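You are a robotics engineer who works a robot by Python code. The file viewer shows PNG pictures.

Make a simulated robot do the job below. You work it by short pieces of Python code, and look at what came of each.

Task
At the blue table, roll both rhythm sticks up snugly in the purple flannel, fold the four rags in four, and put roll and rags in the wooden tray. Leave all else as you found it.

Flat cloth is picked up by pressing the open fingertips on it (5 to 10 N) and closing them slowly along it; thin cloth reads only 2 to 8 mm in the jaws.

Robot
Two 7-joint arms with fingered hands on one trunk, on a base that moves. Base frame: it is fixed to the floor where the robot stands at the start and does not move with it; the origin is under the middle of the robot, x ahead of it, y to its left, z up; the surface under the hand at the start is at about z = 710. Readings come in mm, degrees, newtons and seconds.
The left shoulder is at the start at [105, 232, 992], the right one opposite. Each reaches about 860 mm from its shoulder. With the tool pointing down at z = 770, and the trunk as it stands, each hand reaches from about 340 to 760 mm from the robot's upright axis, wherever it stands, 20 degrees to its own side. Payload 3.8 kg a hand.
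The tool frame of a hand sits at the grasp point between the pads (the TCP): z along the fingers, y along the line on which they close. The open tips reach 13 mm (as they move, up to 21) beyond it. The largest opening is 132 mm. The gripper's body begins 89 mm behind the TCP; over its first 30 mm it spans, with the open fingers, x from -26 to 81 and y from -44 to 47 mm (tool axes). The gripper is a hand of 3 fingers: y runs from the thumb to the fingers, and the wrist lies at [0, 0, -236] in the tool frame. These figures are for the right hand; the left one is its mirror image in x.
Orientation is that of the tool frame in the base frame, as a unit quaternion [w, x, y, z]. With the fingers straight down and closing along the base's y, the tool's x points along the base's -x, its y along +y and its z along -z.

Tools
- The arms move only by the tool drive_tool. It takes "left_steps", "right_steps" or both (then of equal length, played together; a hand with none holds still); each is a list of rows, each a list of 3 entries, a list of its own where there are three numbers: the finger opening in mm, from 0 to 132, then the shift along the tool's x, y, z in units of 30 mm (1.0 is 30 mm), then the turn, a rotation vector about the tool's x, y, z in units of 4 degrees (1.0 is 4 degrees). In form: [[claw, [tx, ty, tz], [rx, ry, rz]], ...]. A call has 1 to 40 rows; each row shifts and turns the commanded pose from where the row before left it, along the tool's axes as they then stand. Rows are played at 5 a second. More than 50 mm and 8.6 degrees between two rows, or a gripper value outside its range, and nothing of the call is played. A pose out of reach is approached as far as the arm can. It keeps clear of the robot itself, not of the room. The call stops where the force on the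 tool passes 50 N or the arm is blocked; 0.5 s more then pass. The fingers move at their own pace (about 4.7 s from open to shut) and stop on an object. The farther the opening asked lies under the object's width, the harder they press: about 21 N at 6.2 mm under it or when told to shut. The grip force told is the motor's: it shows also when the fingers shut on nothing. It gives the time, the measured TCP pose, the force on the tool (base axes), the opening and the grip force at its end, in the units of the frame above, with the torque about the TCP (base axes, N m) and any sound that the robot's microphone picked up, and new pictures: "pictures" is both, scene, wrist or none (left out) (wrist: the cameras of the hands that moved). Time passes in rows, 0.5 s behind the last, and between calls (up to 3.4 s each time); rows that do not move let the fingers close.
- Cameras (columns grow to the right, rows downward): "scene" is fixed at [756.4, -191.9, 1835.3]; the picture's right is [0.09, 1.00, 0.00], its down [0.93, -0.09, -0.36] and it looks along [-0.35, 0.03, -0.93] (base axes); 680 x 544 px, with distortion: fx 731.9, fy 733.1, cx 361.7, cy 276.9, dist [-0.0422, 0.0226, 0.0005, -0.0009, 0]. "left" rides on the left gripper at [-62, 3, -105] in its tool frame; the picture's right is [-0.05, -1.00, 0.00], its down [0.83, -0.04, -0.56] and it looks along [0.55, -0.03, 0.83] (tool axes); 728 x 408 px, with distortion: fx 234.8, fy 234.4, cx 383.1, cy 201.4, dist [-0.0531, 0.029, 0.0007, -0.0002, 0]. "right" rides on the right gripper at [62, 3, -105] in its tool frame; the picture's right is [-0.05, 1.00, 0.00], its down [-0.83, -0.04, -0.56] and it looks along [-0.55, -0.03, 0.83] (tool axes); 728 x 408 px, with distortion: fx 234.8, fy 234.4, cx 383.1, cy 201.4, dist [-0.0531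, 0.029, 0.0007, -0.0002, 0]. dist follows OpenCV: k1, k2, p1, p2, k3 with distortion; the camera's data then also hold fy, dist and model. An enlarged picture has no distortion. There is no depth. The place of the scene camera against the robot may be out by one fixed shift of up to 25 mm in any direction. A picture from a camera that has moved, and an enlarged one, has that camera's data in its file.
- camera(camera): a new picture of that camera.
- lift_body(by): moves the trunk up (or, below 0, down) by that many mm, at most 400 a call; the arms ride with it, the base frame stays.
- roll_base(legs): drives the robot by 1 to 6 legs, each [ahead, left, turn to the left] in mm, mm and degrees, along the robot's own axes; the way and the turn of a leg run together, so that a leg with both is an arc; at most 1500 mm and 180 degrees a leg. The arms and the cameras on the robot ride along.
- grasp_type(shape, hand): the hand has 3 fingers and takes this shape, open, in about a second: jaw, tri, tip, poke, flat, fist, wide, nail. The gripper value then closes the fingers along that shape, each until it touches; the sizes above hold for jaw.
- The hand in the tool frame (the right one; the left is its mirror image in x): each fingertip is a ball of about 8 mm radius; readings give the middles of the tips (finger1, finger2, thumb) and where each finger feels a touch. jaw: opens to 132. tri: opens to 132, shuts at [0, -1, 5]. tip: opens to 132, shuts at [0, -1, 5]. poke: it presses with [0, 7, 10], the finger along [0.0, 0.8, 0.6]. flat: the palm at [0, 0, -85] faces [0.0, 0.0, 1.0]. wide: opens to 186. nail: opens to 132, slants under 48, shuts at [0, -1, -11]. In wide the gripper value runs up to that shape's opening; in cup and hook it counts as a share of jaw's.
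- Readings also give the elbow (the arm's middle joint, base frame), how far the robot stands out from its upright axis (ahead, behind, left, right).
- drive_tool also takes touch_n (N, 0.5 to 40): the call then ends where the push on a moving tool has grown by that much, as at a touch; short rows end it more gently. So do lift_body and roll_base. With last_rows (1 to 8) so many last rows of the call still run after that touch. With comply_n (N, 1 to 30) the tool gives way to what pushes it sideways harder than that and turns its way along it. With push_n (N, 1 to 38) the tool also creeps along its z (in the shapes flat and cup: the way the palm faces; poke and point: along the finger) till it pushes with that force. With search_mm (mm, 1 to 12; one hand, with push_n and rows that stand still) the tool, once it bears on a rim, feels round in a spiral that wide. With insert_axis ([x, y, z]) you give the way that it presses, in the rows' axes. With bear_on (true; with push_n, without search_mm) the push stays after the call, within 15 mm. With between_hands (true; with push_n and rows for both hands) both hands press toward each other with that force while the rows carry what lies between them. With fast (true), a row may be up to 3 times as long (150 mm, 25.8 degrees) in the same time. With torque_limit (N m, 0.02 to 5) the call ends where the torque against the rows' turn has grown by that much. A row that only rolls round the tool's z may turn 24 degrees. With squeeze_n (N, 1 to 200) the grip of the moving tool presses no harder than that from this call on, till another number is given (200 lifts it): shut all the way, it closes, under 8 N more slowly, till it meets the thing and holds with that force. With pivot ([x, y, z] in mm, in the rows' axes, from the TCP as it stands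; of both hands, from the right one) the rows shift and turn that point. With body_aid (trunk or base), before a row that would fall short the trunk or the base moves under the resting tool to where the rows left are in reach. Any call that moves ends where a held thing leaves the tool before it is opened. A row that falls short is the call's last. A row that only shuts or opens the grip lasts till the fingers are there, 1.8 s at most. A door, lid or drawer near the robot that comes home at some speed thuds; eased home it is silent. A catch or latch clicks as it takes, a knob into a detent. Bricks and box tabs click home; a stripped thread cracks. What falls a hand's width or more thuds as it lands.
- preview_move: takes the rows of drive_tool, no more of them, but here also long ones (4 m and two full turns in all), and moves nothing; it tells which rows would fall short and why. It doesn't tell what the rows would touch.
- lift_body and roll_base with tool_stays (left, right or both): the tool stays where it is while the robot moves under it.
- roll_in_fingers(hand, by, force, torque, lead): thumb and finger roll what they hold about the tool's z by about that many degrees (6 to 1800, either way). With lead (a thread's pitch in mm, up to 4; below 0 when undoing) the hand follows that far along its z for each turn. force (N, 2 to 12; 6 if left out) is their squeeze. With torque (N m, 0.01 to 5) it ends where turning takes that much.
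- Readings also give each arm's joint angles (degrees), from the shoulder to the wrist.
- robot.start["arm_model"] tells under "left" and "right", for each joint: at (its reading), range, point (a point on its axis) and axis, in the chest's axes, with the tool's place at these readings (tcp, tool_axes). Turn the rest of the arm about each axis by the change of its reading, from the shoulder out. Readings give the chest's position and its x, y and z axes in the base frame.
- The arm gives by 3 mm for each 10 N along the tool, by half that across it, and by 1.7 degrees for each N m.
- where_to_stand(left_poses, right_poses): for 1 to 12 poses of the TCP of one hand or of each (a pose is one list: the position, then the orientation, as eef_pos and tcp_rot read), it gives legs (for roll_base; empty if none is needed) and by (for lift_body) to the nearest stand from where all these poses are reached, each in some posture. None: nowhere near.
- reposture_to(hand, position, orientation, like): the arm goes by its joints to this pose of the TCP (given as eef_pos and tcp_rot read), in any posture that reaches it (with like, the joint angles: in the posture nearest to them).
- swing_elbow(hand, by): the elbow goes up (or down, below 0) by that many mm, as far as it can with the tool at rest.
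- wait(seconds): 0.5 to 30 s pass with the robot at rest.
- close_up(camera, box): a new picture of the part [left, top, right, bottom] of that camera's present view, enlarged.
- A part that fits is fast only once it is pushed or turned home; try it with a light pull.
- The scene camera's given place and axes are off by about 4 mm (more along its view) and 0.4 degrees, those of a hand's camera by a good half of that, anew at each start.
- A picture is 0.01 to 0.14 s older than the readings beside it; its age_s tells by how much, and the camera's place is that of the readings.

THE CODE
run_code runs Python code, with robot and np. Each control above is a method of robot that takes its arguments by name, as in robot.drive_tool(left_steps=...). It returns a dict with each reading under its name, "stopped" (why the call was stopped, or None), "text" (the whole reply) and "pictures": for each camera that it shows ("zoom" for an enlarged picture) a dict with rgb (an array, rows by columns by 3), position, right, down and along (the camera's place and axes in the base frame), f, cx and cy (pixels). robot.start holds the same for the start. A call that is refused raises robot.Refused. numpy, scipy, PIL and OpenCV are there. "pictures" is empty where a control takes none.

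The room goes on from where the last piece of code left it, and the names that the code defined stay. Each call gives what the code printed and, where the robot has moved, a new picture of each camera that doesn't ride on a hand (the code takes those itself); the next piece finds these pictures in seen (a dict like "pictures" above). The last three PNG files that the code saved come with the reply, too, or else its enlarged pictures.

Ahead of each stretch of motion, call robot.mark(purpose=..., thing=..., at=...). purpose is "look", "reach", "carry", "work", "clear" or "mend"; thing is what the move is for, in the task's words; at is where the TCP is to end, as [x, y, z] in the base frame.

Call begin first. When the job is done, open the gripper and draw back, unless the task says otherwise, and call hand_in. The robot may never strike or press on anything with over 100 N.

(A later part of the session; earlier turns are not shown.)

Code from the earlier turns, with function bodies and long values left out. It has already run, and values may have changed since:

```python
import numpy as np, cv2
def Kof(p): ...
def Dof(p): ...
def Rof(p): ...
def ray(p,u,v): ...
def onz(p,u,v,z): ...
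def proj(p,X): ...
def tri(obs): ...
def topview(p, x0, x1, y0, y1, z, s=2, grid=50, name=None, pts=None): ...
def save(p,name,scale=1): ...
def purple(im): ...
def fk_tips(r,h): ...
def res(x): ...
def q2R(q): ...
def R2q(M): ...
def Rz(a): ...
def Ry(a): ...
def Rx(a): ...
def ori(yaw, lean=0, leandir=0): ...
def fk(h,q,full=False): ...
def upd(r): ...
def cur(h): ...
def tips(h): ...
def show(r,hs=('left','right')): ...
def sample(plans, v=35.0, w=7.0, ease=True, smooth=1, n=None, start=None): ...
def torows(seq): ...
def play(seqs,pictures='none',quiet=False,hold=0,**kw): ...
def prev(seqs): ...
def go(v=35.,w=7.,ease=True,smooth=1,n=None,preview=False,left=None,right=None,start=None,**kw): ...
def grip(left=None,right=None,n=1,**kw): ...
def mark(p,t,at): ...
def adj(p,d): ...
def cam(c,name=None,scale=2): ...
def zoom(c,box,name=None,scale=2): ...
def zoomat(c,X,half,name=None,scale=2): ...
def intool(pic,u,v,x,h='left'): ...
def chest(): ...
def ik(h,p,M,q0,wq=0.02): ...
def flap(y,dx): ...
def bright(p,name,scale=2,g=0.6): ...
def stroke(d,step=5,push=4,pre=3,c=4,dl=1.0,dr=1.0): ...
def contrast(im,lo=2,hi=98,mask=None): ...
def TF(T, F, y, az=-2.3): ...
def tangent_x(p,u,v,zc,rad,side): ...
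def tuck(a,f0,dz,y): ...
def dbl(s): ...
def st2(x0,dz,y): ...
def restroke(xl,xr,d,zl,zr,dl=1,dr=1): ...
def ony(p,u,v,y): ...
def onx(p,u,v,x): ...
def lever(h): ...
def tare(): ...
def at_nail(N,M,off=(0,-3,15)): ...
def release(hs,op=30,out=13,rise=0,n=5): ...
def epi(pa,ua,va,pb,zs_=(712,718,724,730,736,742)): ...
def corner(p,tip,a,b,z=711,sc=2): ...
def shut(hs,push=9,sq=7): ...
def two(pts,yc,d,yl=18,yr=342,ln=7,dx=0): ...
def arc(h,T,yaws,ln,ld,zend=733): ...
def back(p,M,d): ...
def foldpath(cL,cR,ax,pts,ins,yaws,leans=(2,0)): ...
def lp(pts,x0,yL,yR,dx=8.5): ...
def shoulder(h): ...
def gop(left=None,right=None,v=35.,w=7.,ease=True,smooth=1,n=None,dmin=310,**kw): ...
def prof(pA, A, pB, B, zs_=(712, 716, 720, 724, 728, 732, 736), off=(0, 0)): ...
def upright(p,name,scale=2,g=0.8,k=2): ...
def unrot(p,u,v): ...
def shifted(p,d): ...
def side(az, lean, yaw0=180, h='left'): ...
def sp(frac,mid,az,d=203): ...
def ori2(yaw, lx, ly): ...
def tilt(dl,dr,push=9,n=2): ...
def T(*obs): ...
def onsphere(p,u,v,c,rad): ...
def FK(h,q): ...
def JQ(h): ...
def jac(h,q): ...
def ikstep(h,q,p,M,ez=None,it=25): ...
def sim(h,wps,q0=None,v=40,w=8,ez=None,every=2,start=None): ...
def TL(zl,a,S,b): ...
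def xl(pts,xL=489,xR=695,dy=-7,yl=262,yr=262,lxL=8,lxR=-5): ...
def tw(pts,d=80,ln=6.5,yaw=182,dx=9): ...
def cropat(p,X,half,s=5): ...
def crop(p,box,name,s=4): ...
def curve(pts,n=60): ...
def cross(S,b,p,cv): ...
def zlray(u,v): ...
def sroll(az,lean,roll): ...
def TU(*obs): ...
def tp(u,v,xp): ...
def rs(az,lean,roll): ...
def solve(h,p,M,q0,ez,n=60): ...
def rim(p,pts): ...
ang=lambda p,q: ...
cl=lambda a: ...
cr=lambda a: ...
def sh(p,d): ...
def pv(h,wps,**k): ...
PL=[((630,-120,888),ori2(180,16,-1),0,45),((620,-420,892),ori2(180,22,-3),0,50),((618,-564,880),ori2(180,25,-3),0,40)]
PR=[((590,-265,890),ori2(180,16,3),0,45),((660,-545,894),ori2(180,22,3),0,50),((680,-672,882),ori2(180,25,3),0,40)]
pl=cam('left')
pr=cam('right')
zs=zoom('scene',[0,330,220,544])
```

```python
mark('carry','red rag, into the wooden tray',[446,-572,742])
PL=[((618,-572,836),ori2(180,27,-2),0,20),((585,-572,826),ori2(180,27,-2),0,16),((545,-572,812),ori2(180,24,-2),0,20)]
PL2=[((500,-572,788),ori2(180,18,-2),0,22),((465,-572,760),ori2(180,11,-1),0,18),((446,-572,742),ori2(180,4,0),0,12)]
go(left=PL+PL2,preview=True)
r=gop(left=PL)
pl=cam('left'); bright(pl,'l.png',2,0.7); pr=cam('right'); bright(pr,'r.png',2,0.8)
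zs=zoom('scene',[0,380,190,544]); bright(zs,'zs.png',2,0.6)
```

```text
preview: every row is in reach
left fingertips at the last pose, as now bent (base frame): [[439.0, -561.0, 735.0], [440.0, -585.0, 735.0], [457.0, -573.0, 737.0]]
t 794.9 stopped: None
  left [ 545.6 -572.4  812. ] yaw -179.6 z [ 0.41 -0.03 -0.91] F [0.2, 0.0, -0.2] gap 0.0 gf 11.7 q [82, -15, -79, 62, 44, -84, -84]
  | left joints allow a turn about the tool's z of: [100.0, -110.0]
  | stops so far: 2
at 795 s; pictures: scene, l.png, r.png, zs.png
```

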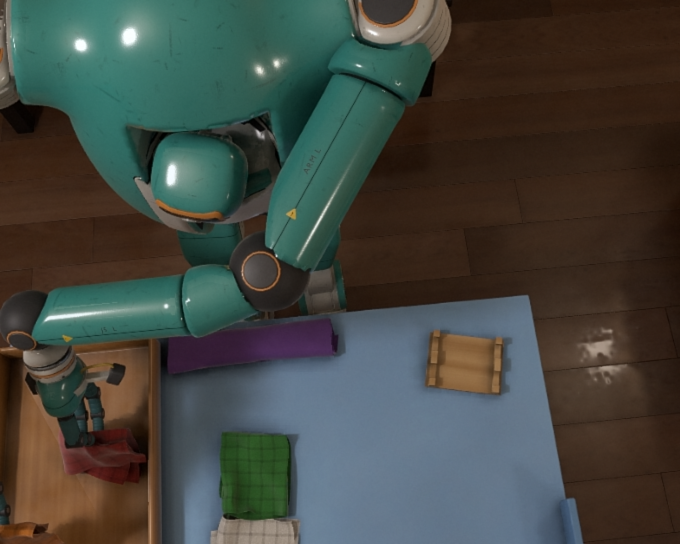

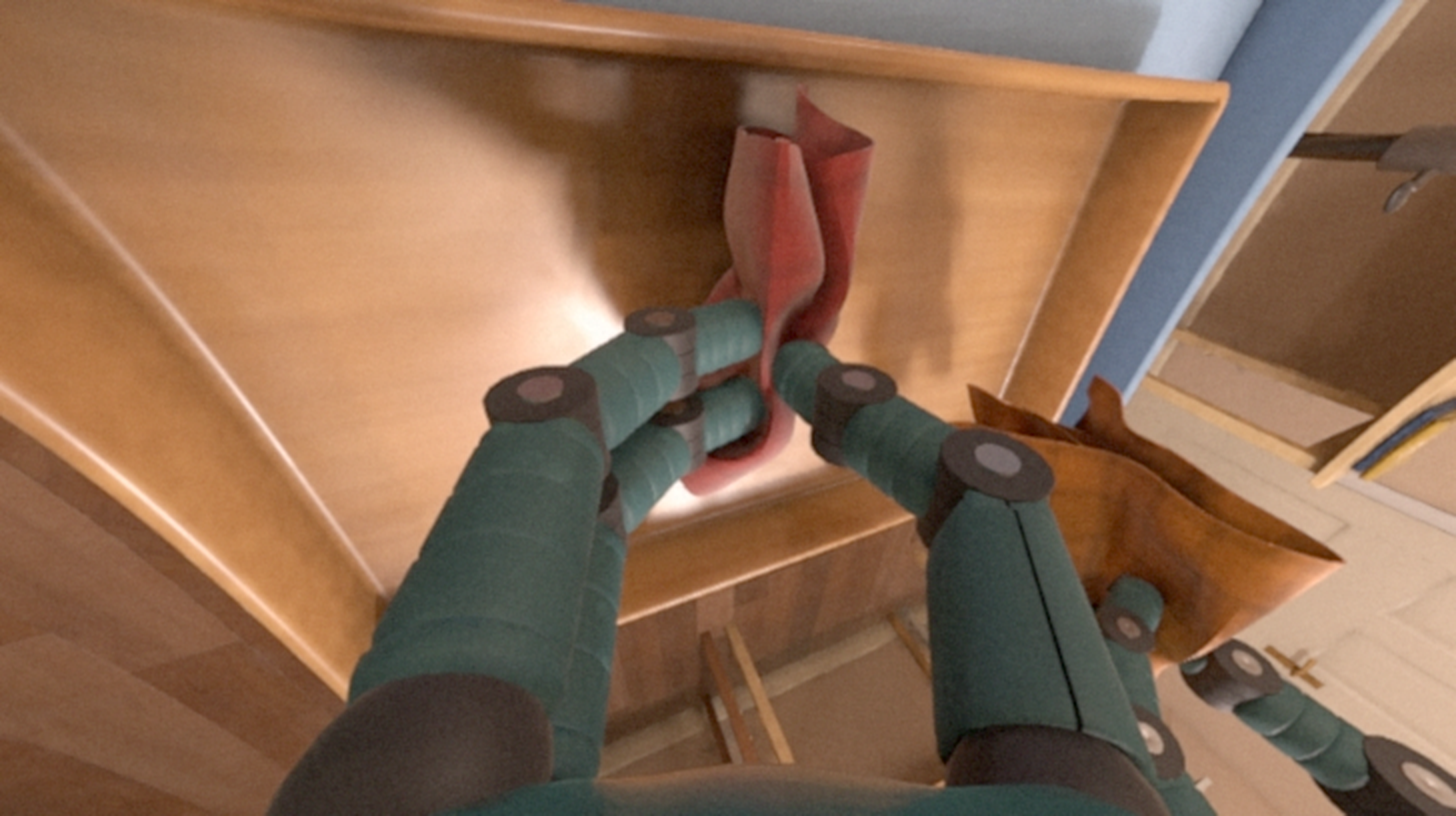

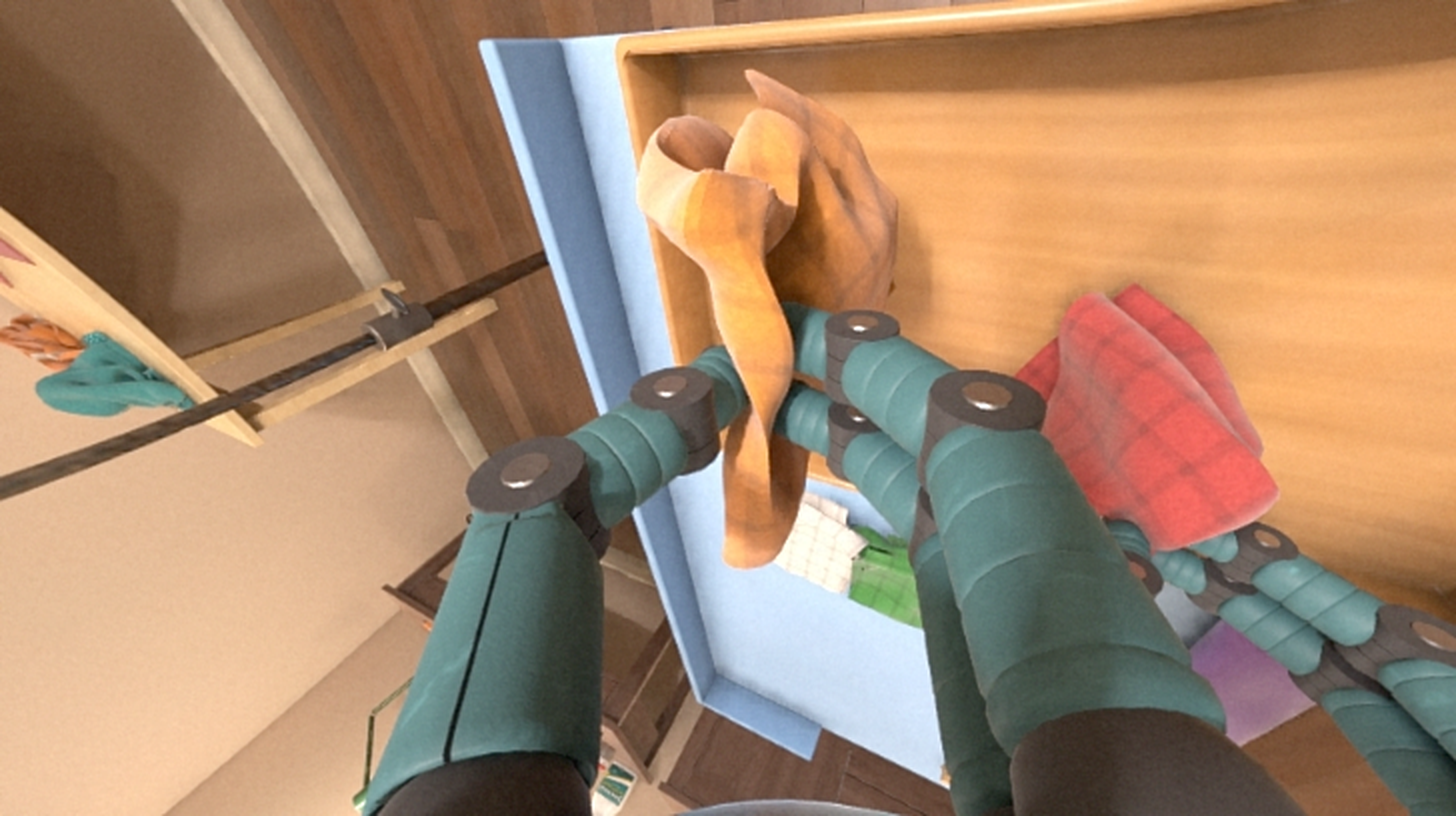

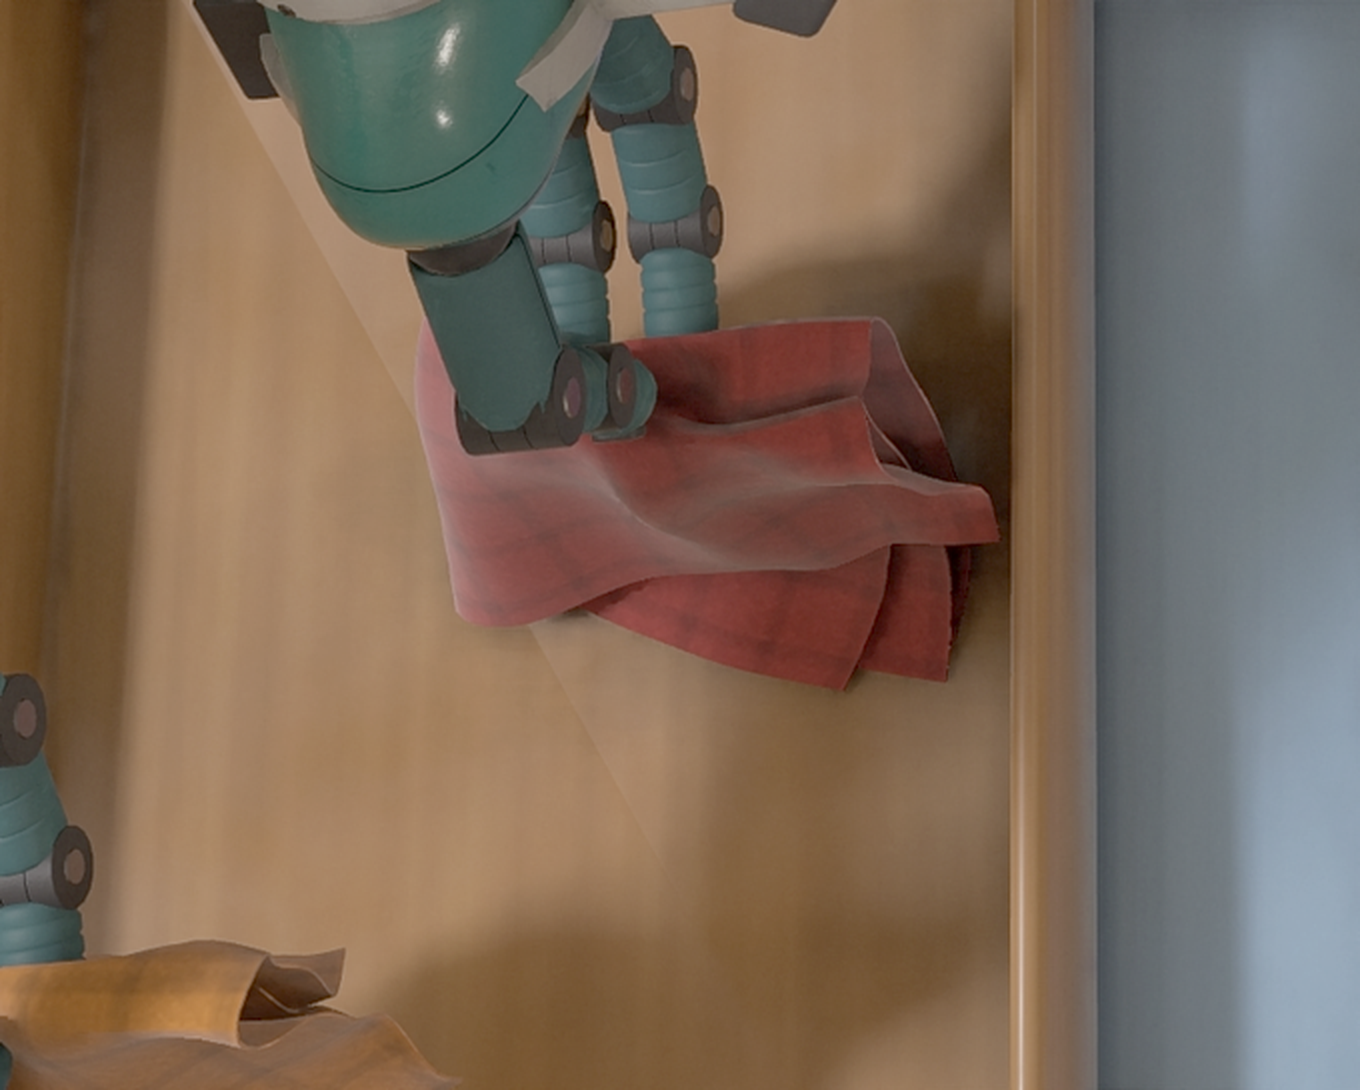

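```python
c=zoom('right',[490,120,660,290]); bright(c,'c.png',2,0.9)
print([onz(pr,1135/2,285/2,z).round() for z in (719,730)],[onz(pr,1095/2,293/2,z).round() for z in (719,730,740)])
```

```text
[array([ 569., -647.,  719.]), array([ 571., -651.,  730.])] [array([ 583., -641.,  719.]), array([ 585., -645.,  730.]), array([ 587., -649.,  740.])]
at 795 s; pictures: c.png
```

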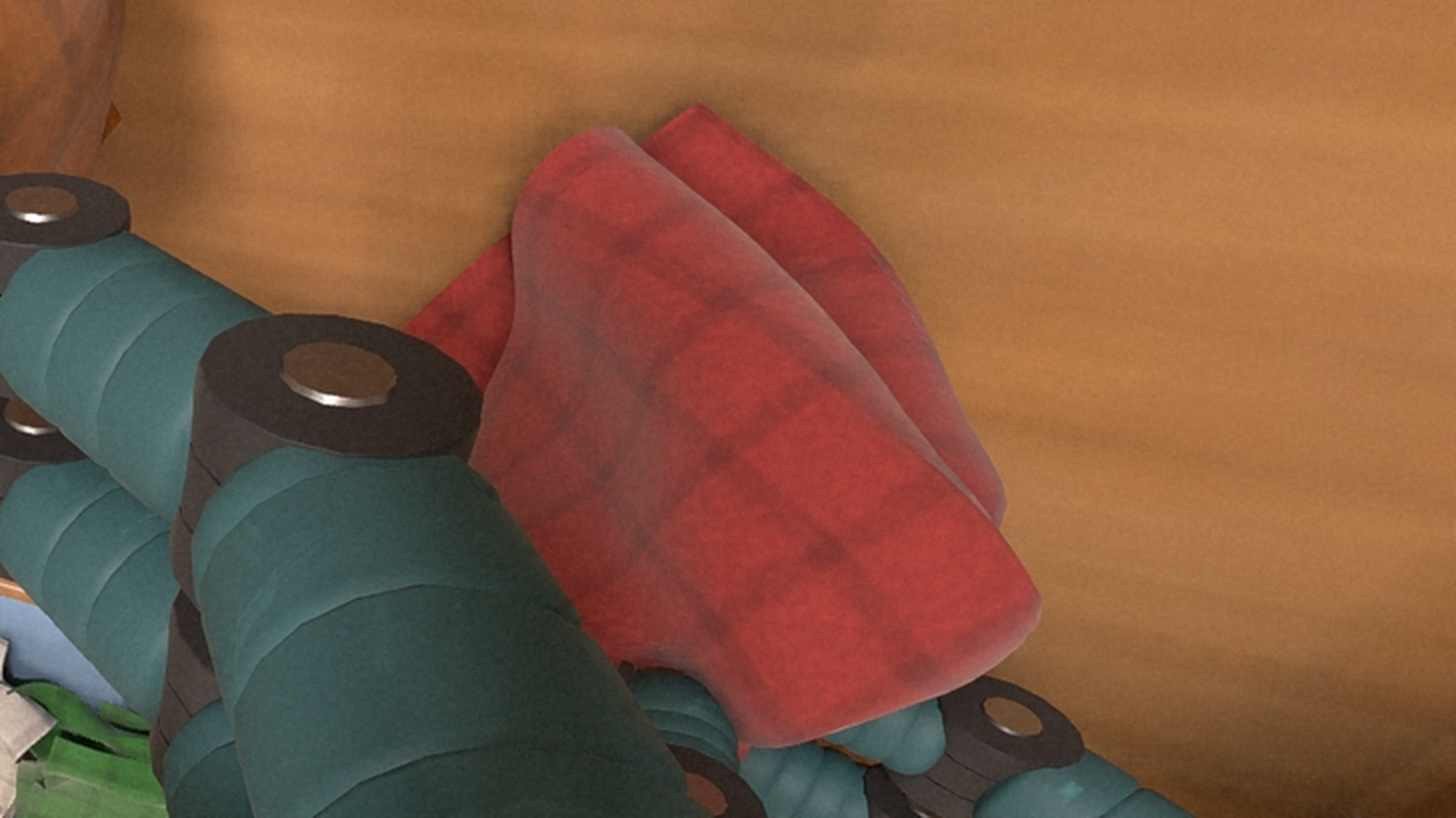

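```python
PL2=[((500,-572,790),ori2(180,18,-2),0,22),((468,-572,763),ori2(180,11,-1),0,18),((449,-572,743),ori2(180,5,0),0,12)]
r=gop(left=PL2)
pl=cam('left'); bright(pl,'l.png',2,0.7); pr=cam('right'); bright(pr,'r.png',2,0.8)
zs=zoom('scene',[0,320,190,480]); bright(zs,'zs.png',2,0.6)
```

```text
t 797.4 stopped: None
  left [ 448.3 -572.7  744. ] yaw -179.9 z [ 0.08 -0.01 -1.  ] F [0.4, 0.0, -0.1] gap 0.0 gf 11.9 q [72, -19, -78, 57, 53, -83, -89]
  | left joints allow a turn about the tool's z of: [90.0, -50.0]
  | stops so far: 2
at 797 s; pictures: scene, l.png, r.png, zs.png
```

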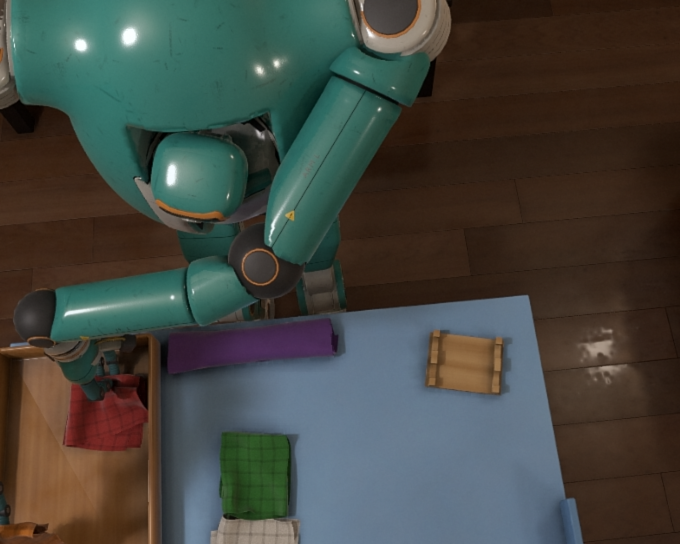

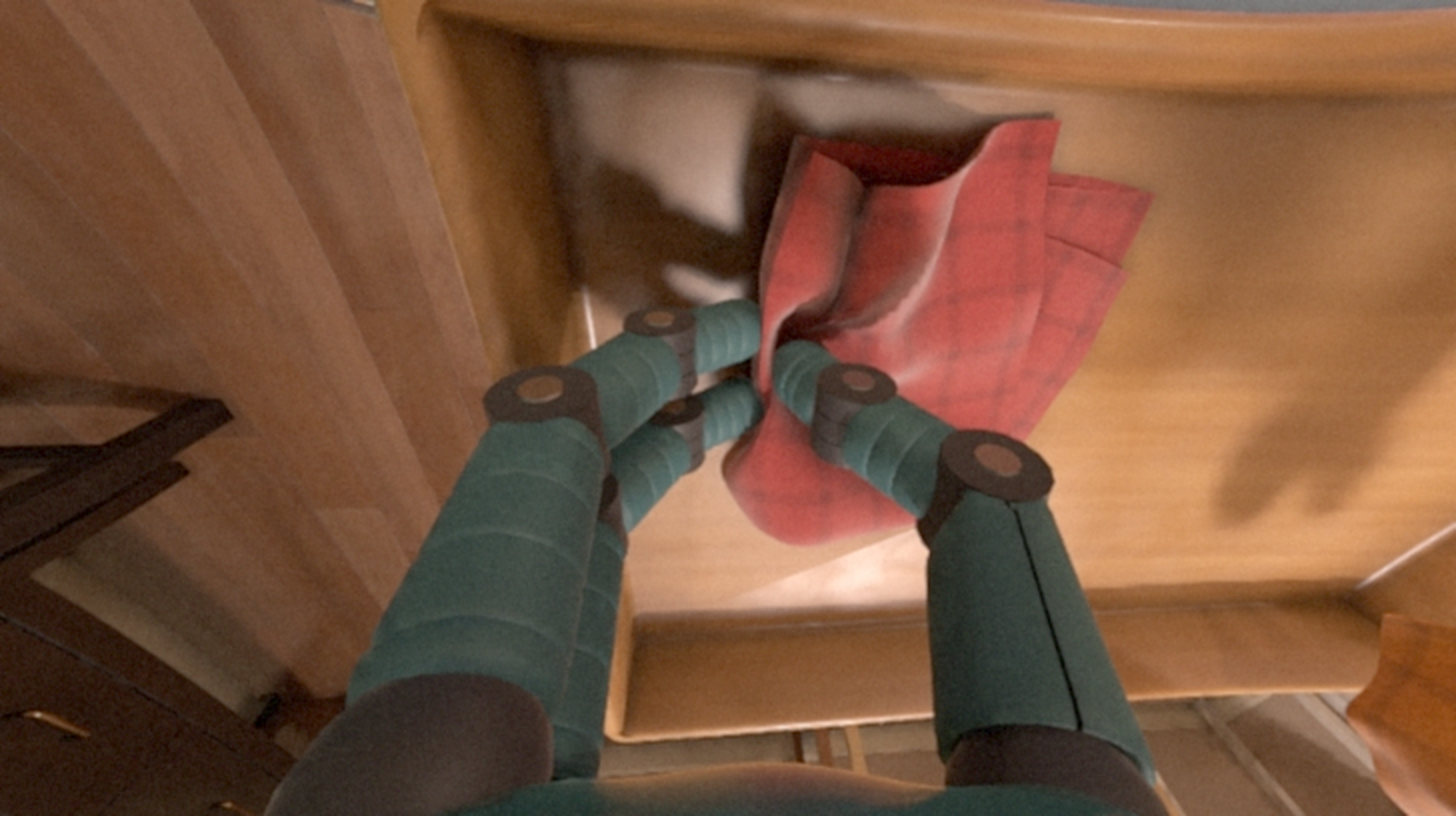

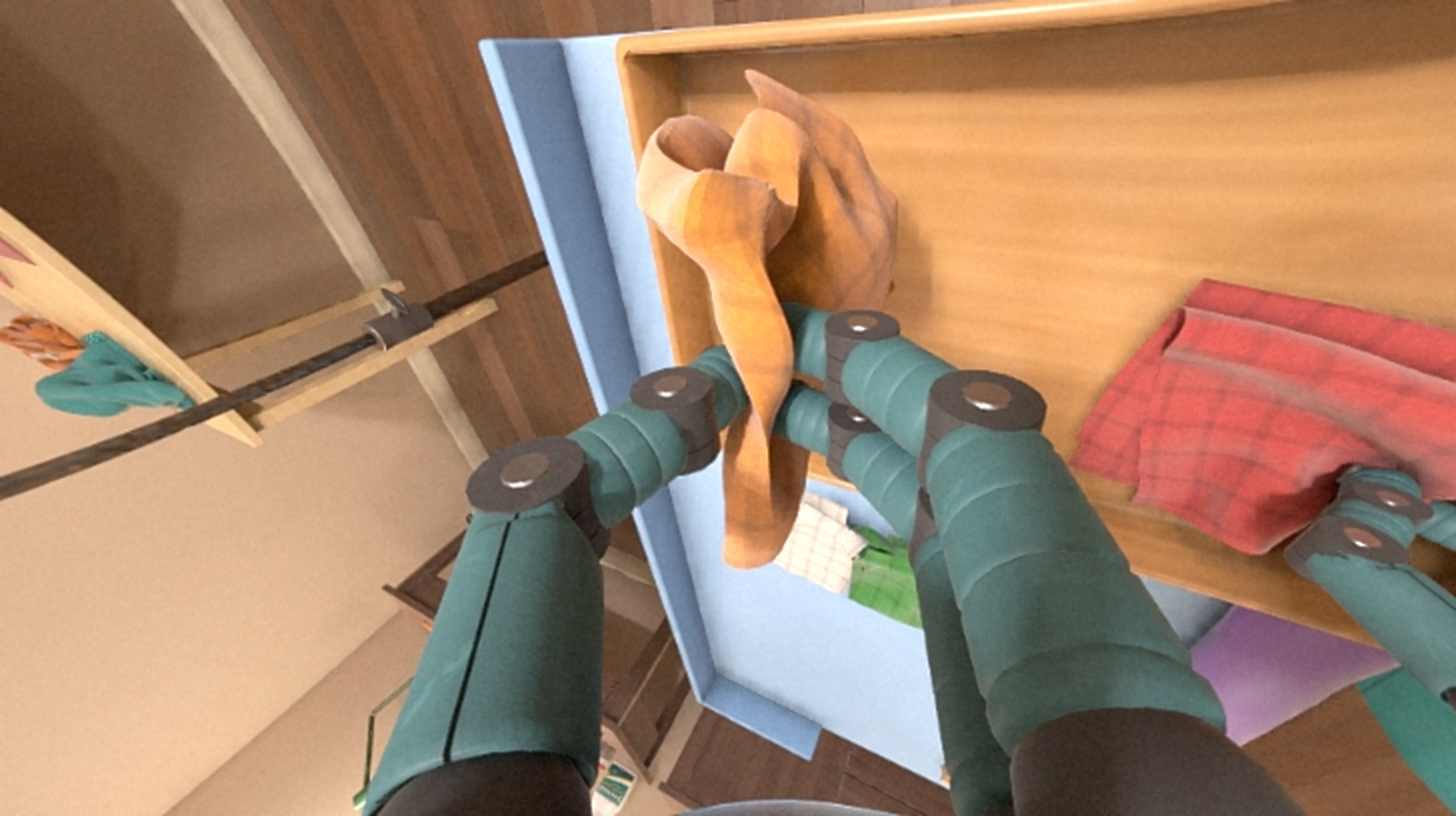

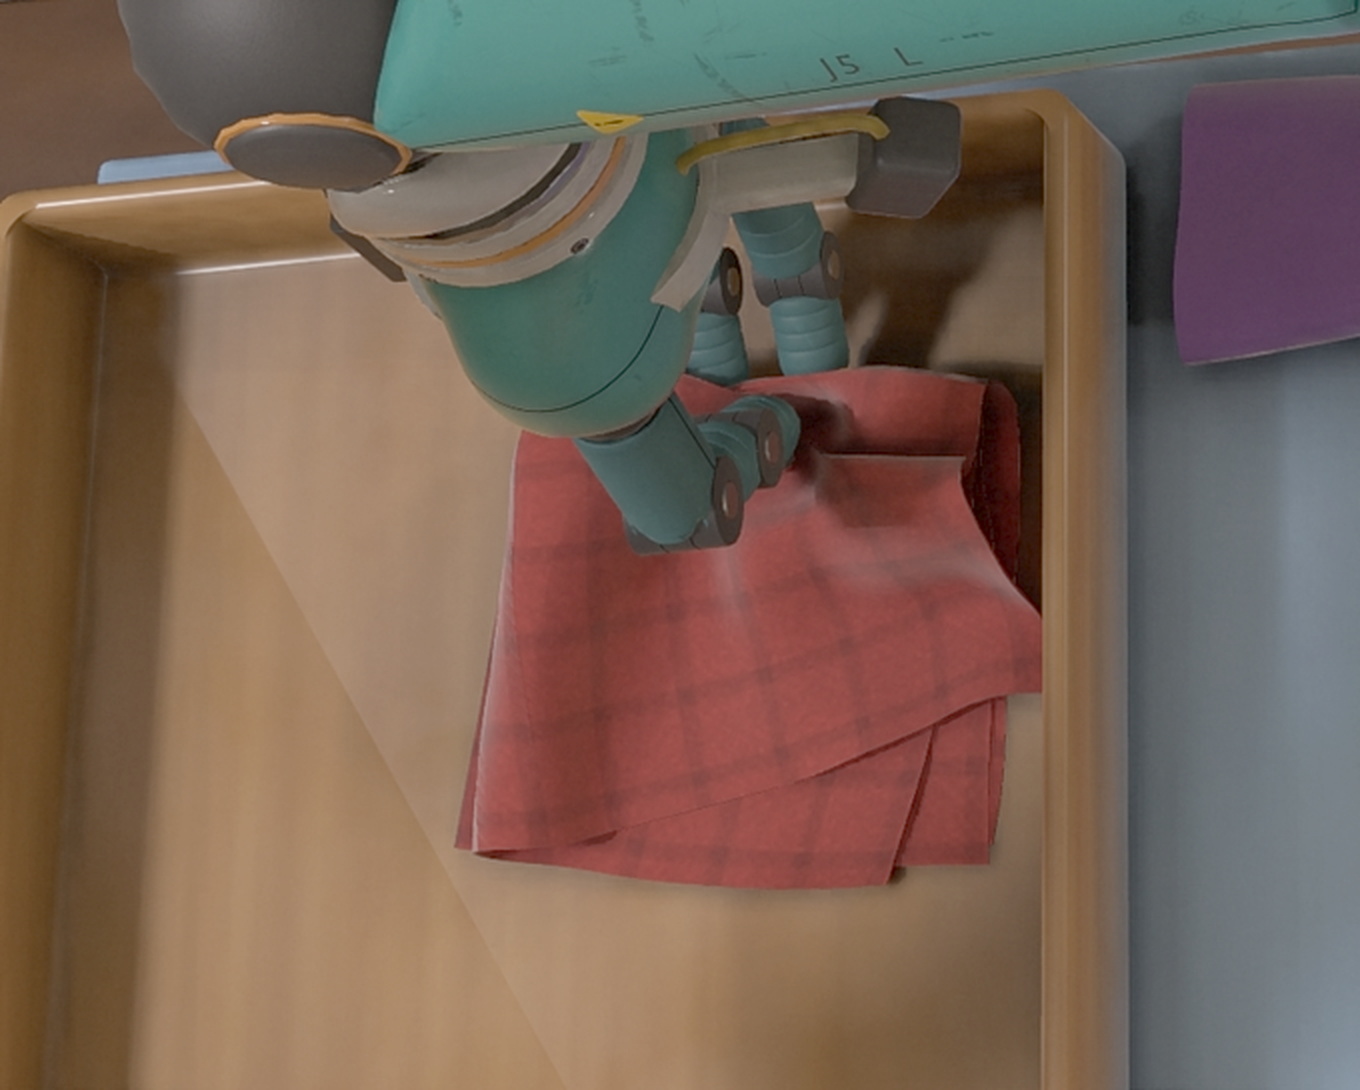

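```python
r=gop(left=[((445,-572,739),ori2(180,4,0),0,8)])
mark('clear','red rag',[470,-540,800])
r=grip(16,None,n=2)
r=gop(left=[((447,-570,770),ori2(180,2,0),18,20),((470,-540,805),ori2(180,0,0),18,25)])
pl=cam('left'); bright(pl,'l.png',2,0.7); pr=cam('right')
c=zoom('right',[520,110,728,310]); bright(c,'c.png',2,0.9)
zs=zoom('scene',[0,320,190,480]); bright(zs,'zs.png',2,0.6)
```

```text
t 798.0 stopped: None
  left [ 445.1 -571.2  738.9] yaw 180.0 z [ 0.07  0.   -1.  ] F [0.5, 0.0, 0.0] gap 0.0 gf 12.1 q [72, -20, -78, 56, 53, -83, -90]
  | left joints allow a turn about the tool's z of: [90.0, -40.0]
  | stops so far: 2
t 799.1 stopped: None
  left [ 445.4 -571.2  739.1] yaw 180.0 z [ 0.07  0.   -1.  ] F [0.4, 0.0, -0.1] gap 16.4 gf 0.1 q [72, -20, -78, 56, 53, -83, -90]
  | left_mean force: [0.44, -0.02, -0.09]
  | right_mean force: [-0.21, -0.22, 0.27]
  | left joints allow a turn about the tool's z of: [90.0, -40.0]
  | stops so far: 2
t 800.6 stopped: None
  left [ 469.7 -540.2  804. ] yaw -180.0 z [-0.  0. -1.] F [0.3, -0.2, -0.2] gap 17.9 gf 0.0 q [76, -10, -71, 68, 61, -91, -90]
  | left joints allow a turn about the tool's z of: [80.0, -150.0]
  | stops so far: 2
at 801 s; pictures: scene, l.png, c.png, zs.png
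```

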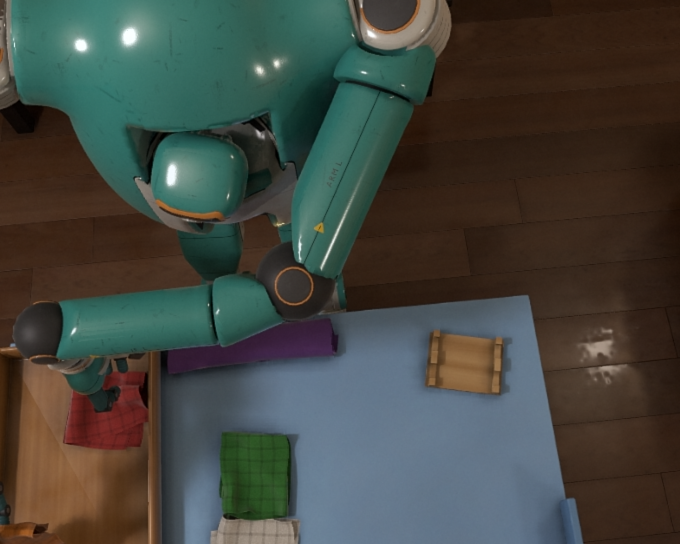

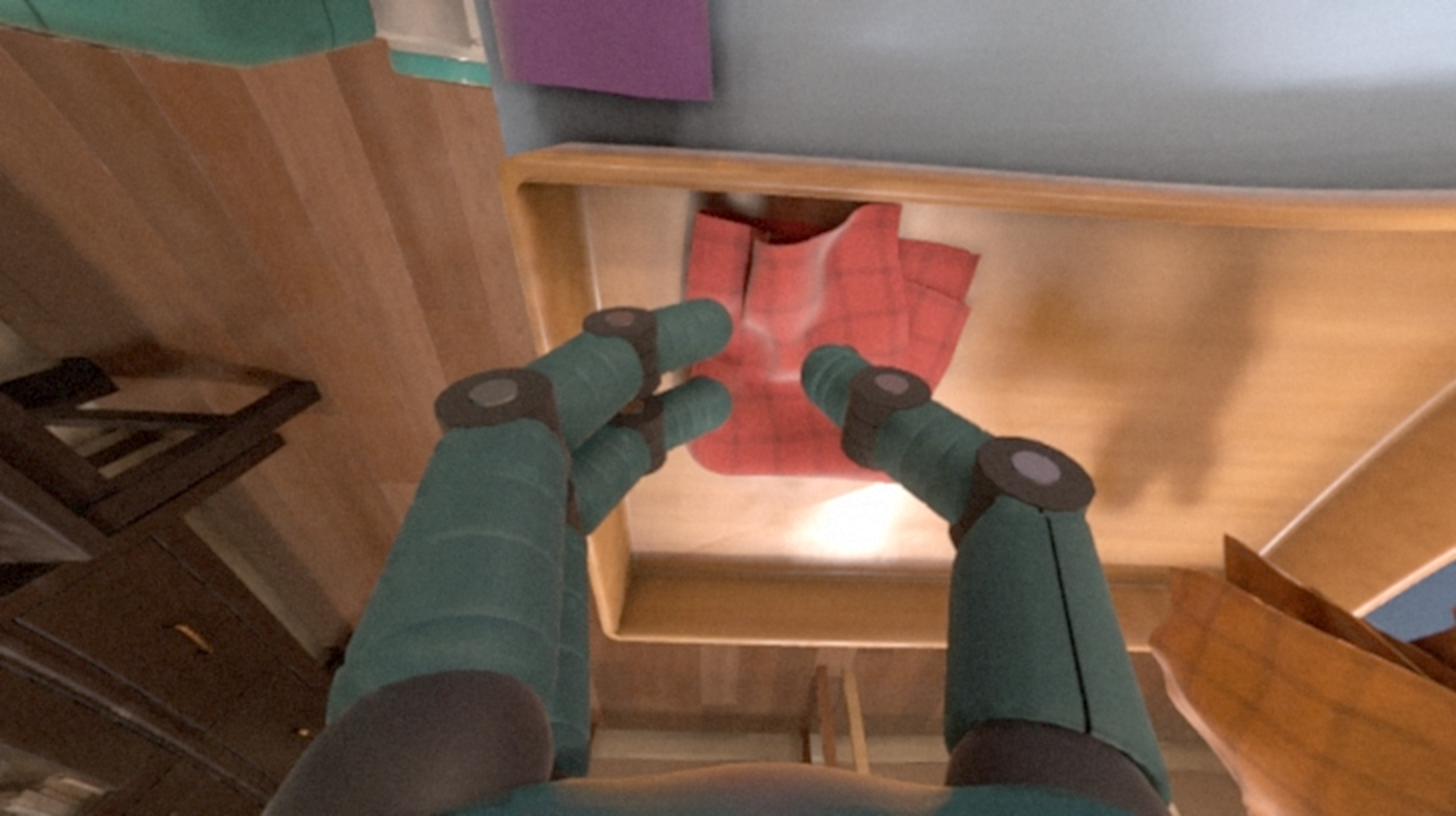

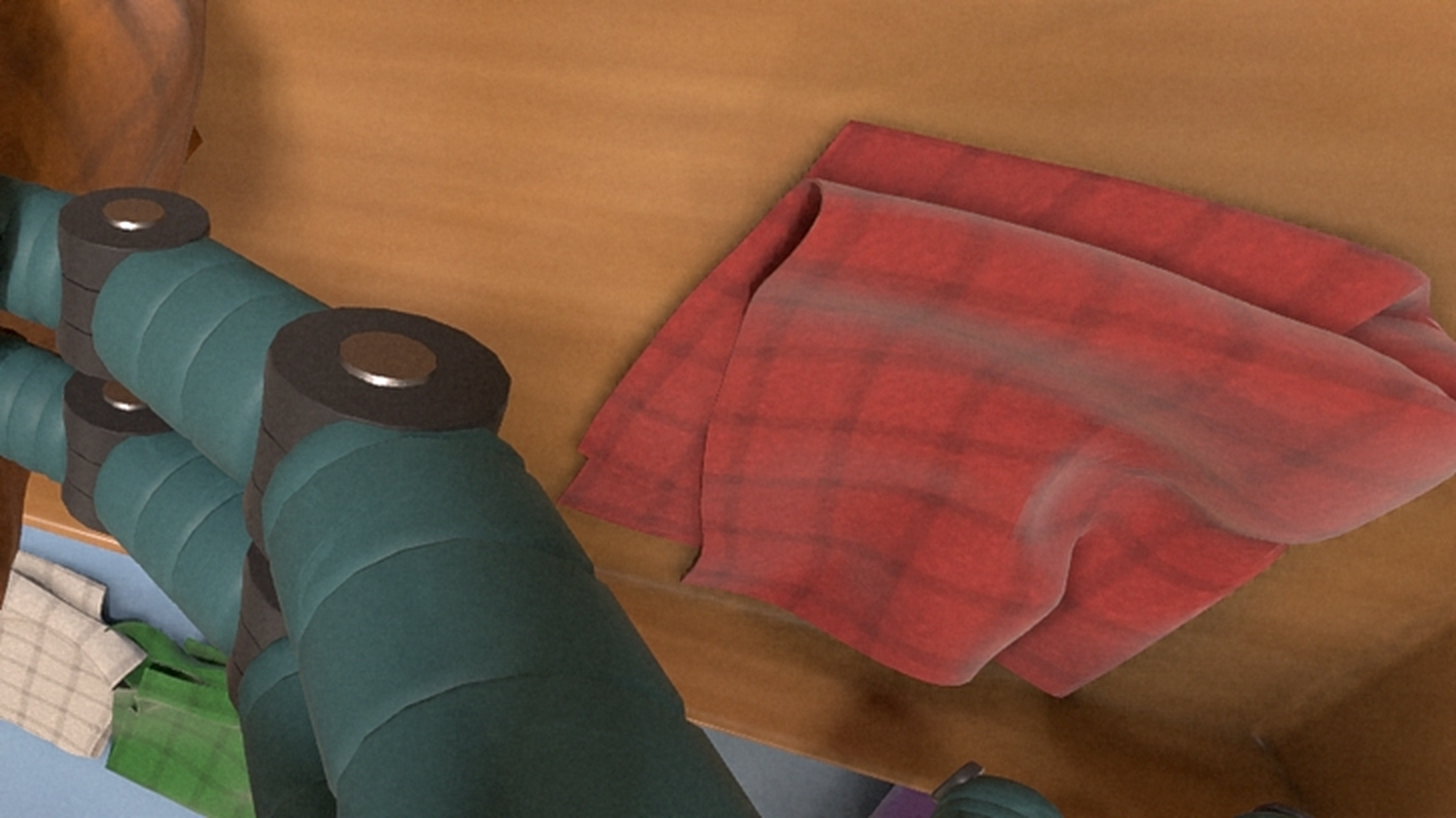

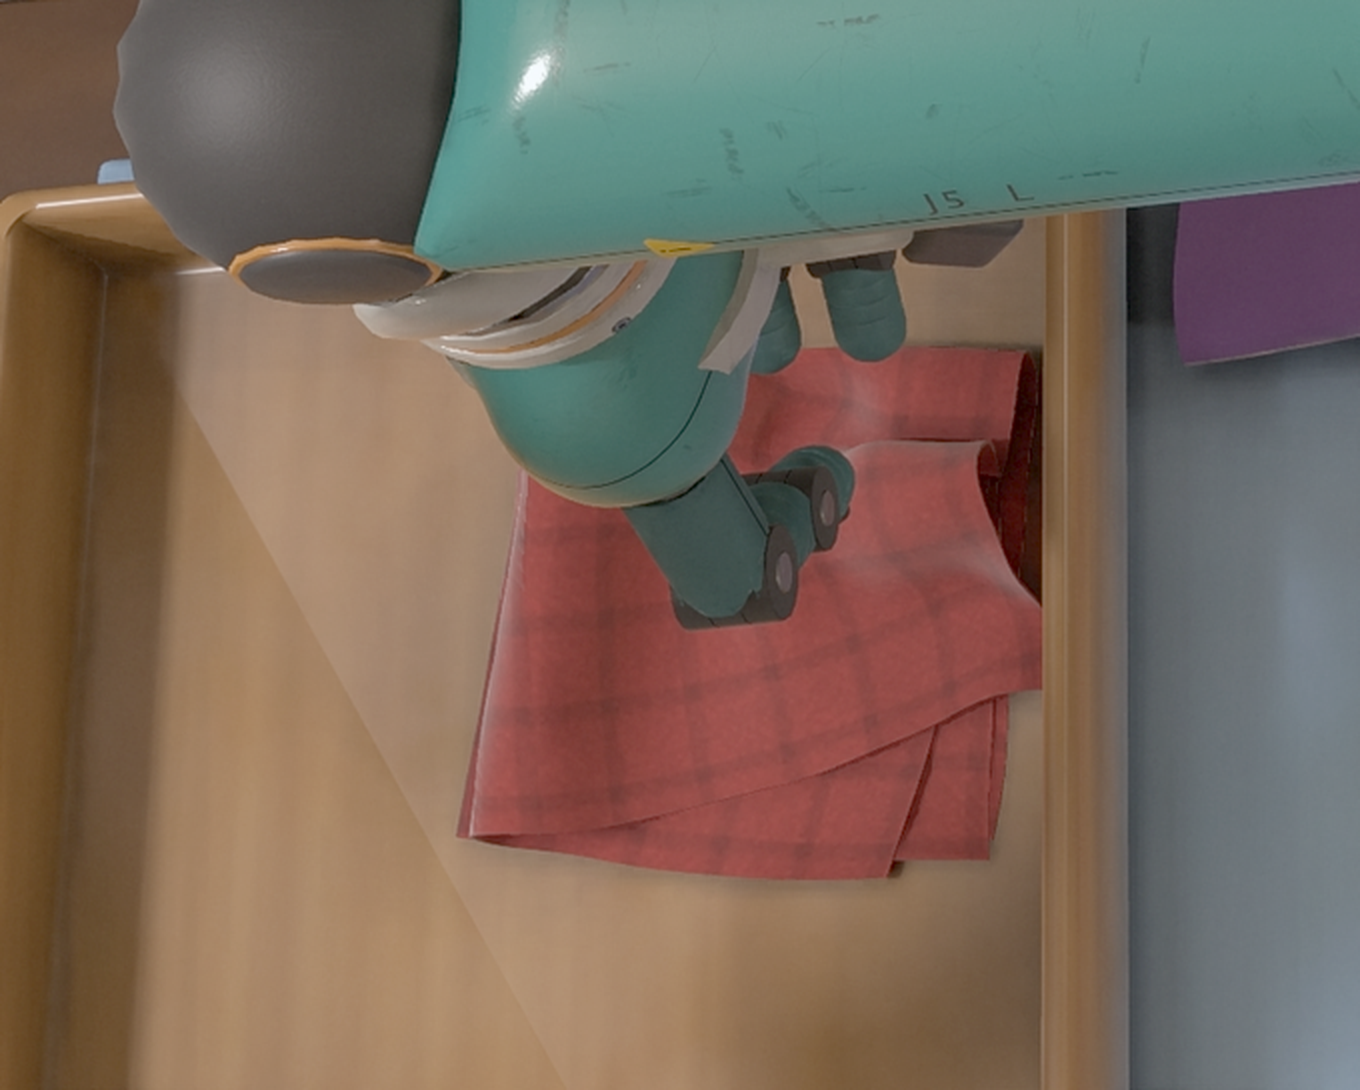

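```python
for (u,v) in [(900,205),(978,256),(968,308),(750,240),(700,212)]: print(onz(pl,u/2,v/2,722).round())
mark('work','red rag, smooth the top layer',[528,-548,734])
r=gop(left=[((492,-537,770),ori2(180,0,0),0,25),((499,-536,738),ori2(180,0,0),0,14)])
r=grip(0,None,n=4,push_n=2.5,squeeze_n=8)
zl=zoom('left',[280,20,600,280]); bright(zl,'zl.png',2,0.7)
```

```text
[ 519. -510.  722.]
[ 554. -527.  722.]
[ 556. -549.  722.]
[ 463. -526.  722.]
[ 444. -517.  722.]
t 802.0 stopped: None
  left [ 498.9 -537.   738.2] yaw 179.9 z [ 0. -0. -1.] F [0.3, -0.5, -0.1] gap 0.0 gf 11.7 q [72, -14, -74, 53, 58, -82, -100]
  | left joints allow a turn about the tool's z of: [70.0, -150.0]
  | stops so far: 2
t 803.2 stopped: None
  left [ 499.3 -536.6  734.7] yaw -180.0 z [ 0. -0. -1.] F [0.3, -0.3, 0.1] gap 0.0 gf 8.0 q [72, -14, -74, 53, 58, -81, -100]
  | left_mean force: [0.41, -0.44, -0.07]
  | right_mean force: [-0.23, -0.23, 0.3]
  | left joints allow a turn about the tool's z of: [70.0, -150.0]
  | stops so far: 2
at 803 s; pictures: scene, zl.png
```

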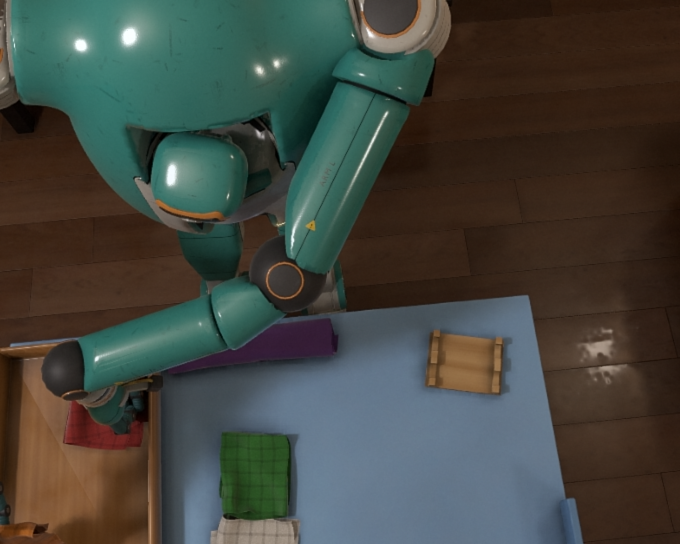

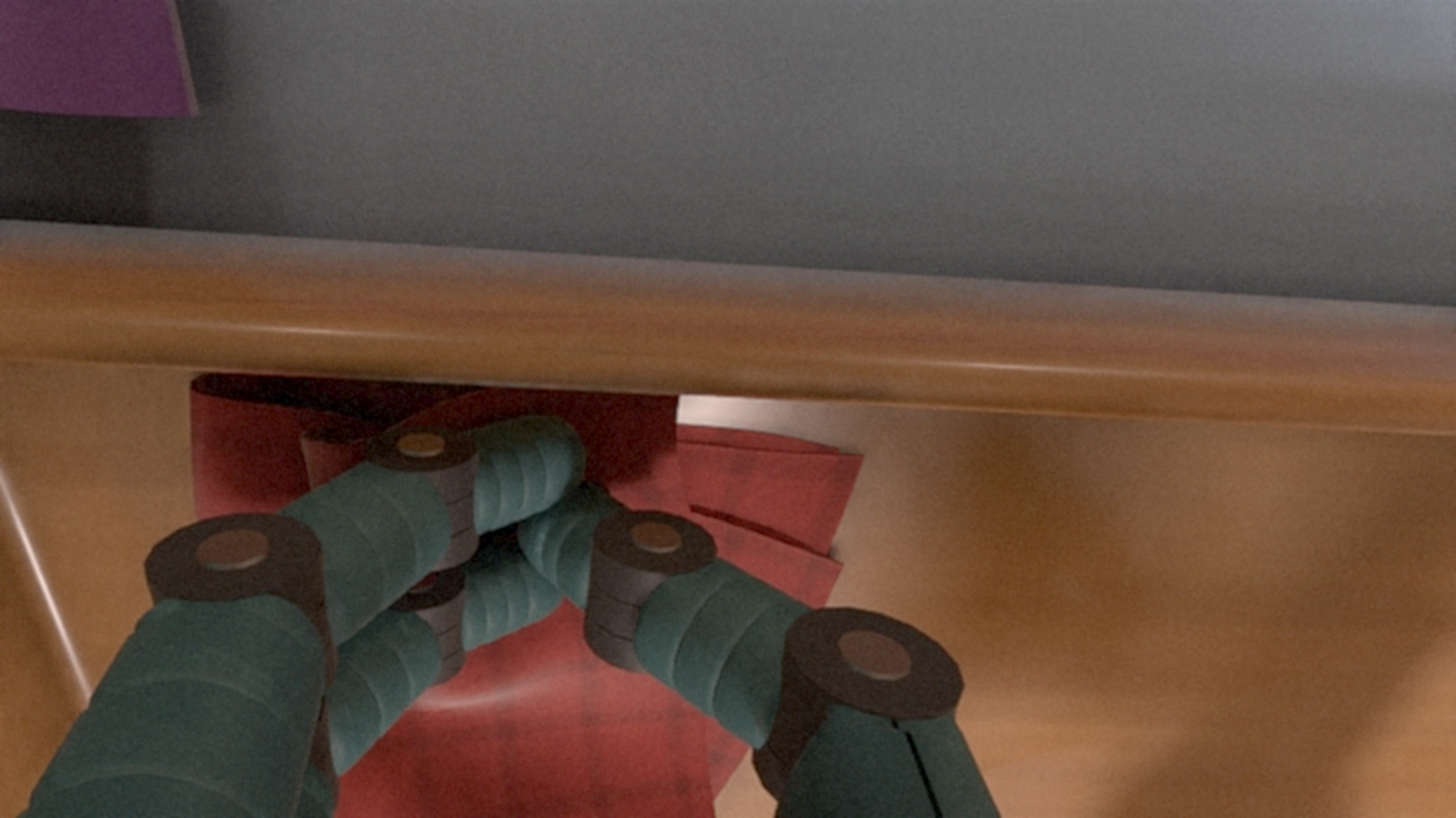

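```python
rows=[[0,[0,0,0],[0,0,0]]]*4+[[0,[1.4/30,-3.25/30,0],[0,0,0]]]*8
r=upd(robot.drive_tool(left_steps=rows,push_n=3)); show(r,['left'])
zl=zoom('left',[230,60,550,320]); bright(zl,'zl.png',2,0.7)
c=zoom('right',[520,110,728,310]); bright(c,'c.png',2,0.9)
```

```text
t 808.0 stopped: None
  left [ 524.2 -547.6  730.9] yaw -180.0 z [ 0. -0. -1.] F [-0.6, 0.5, 3.4] gap 0.0 gf 8.3 q [75, -19, -72, 38, 60, -78, -108]
  | left joints allow a turn about the tool's z of: [60.0, -140.0]
  | stops so far: 2
at 808 s; pictures: scene, zl.png, c.png
```

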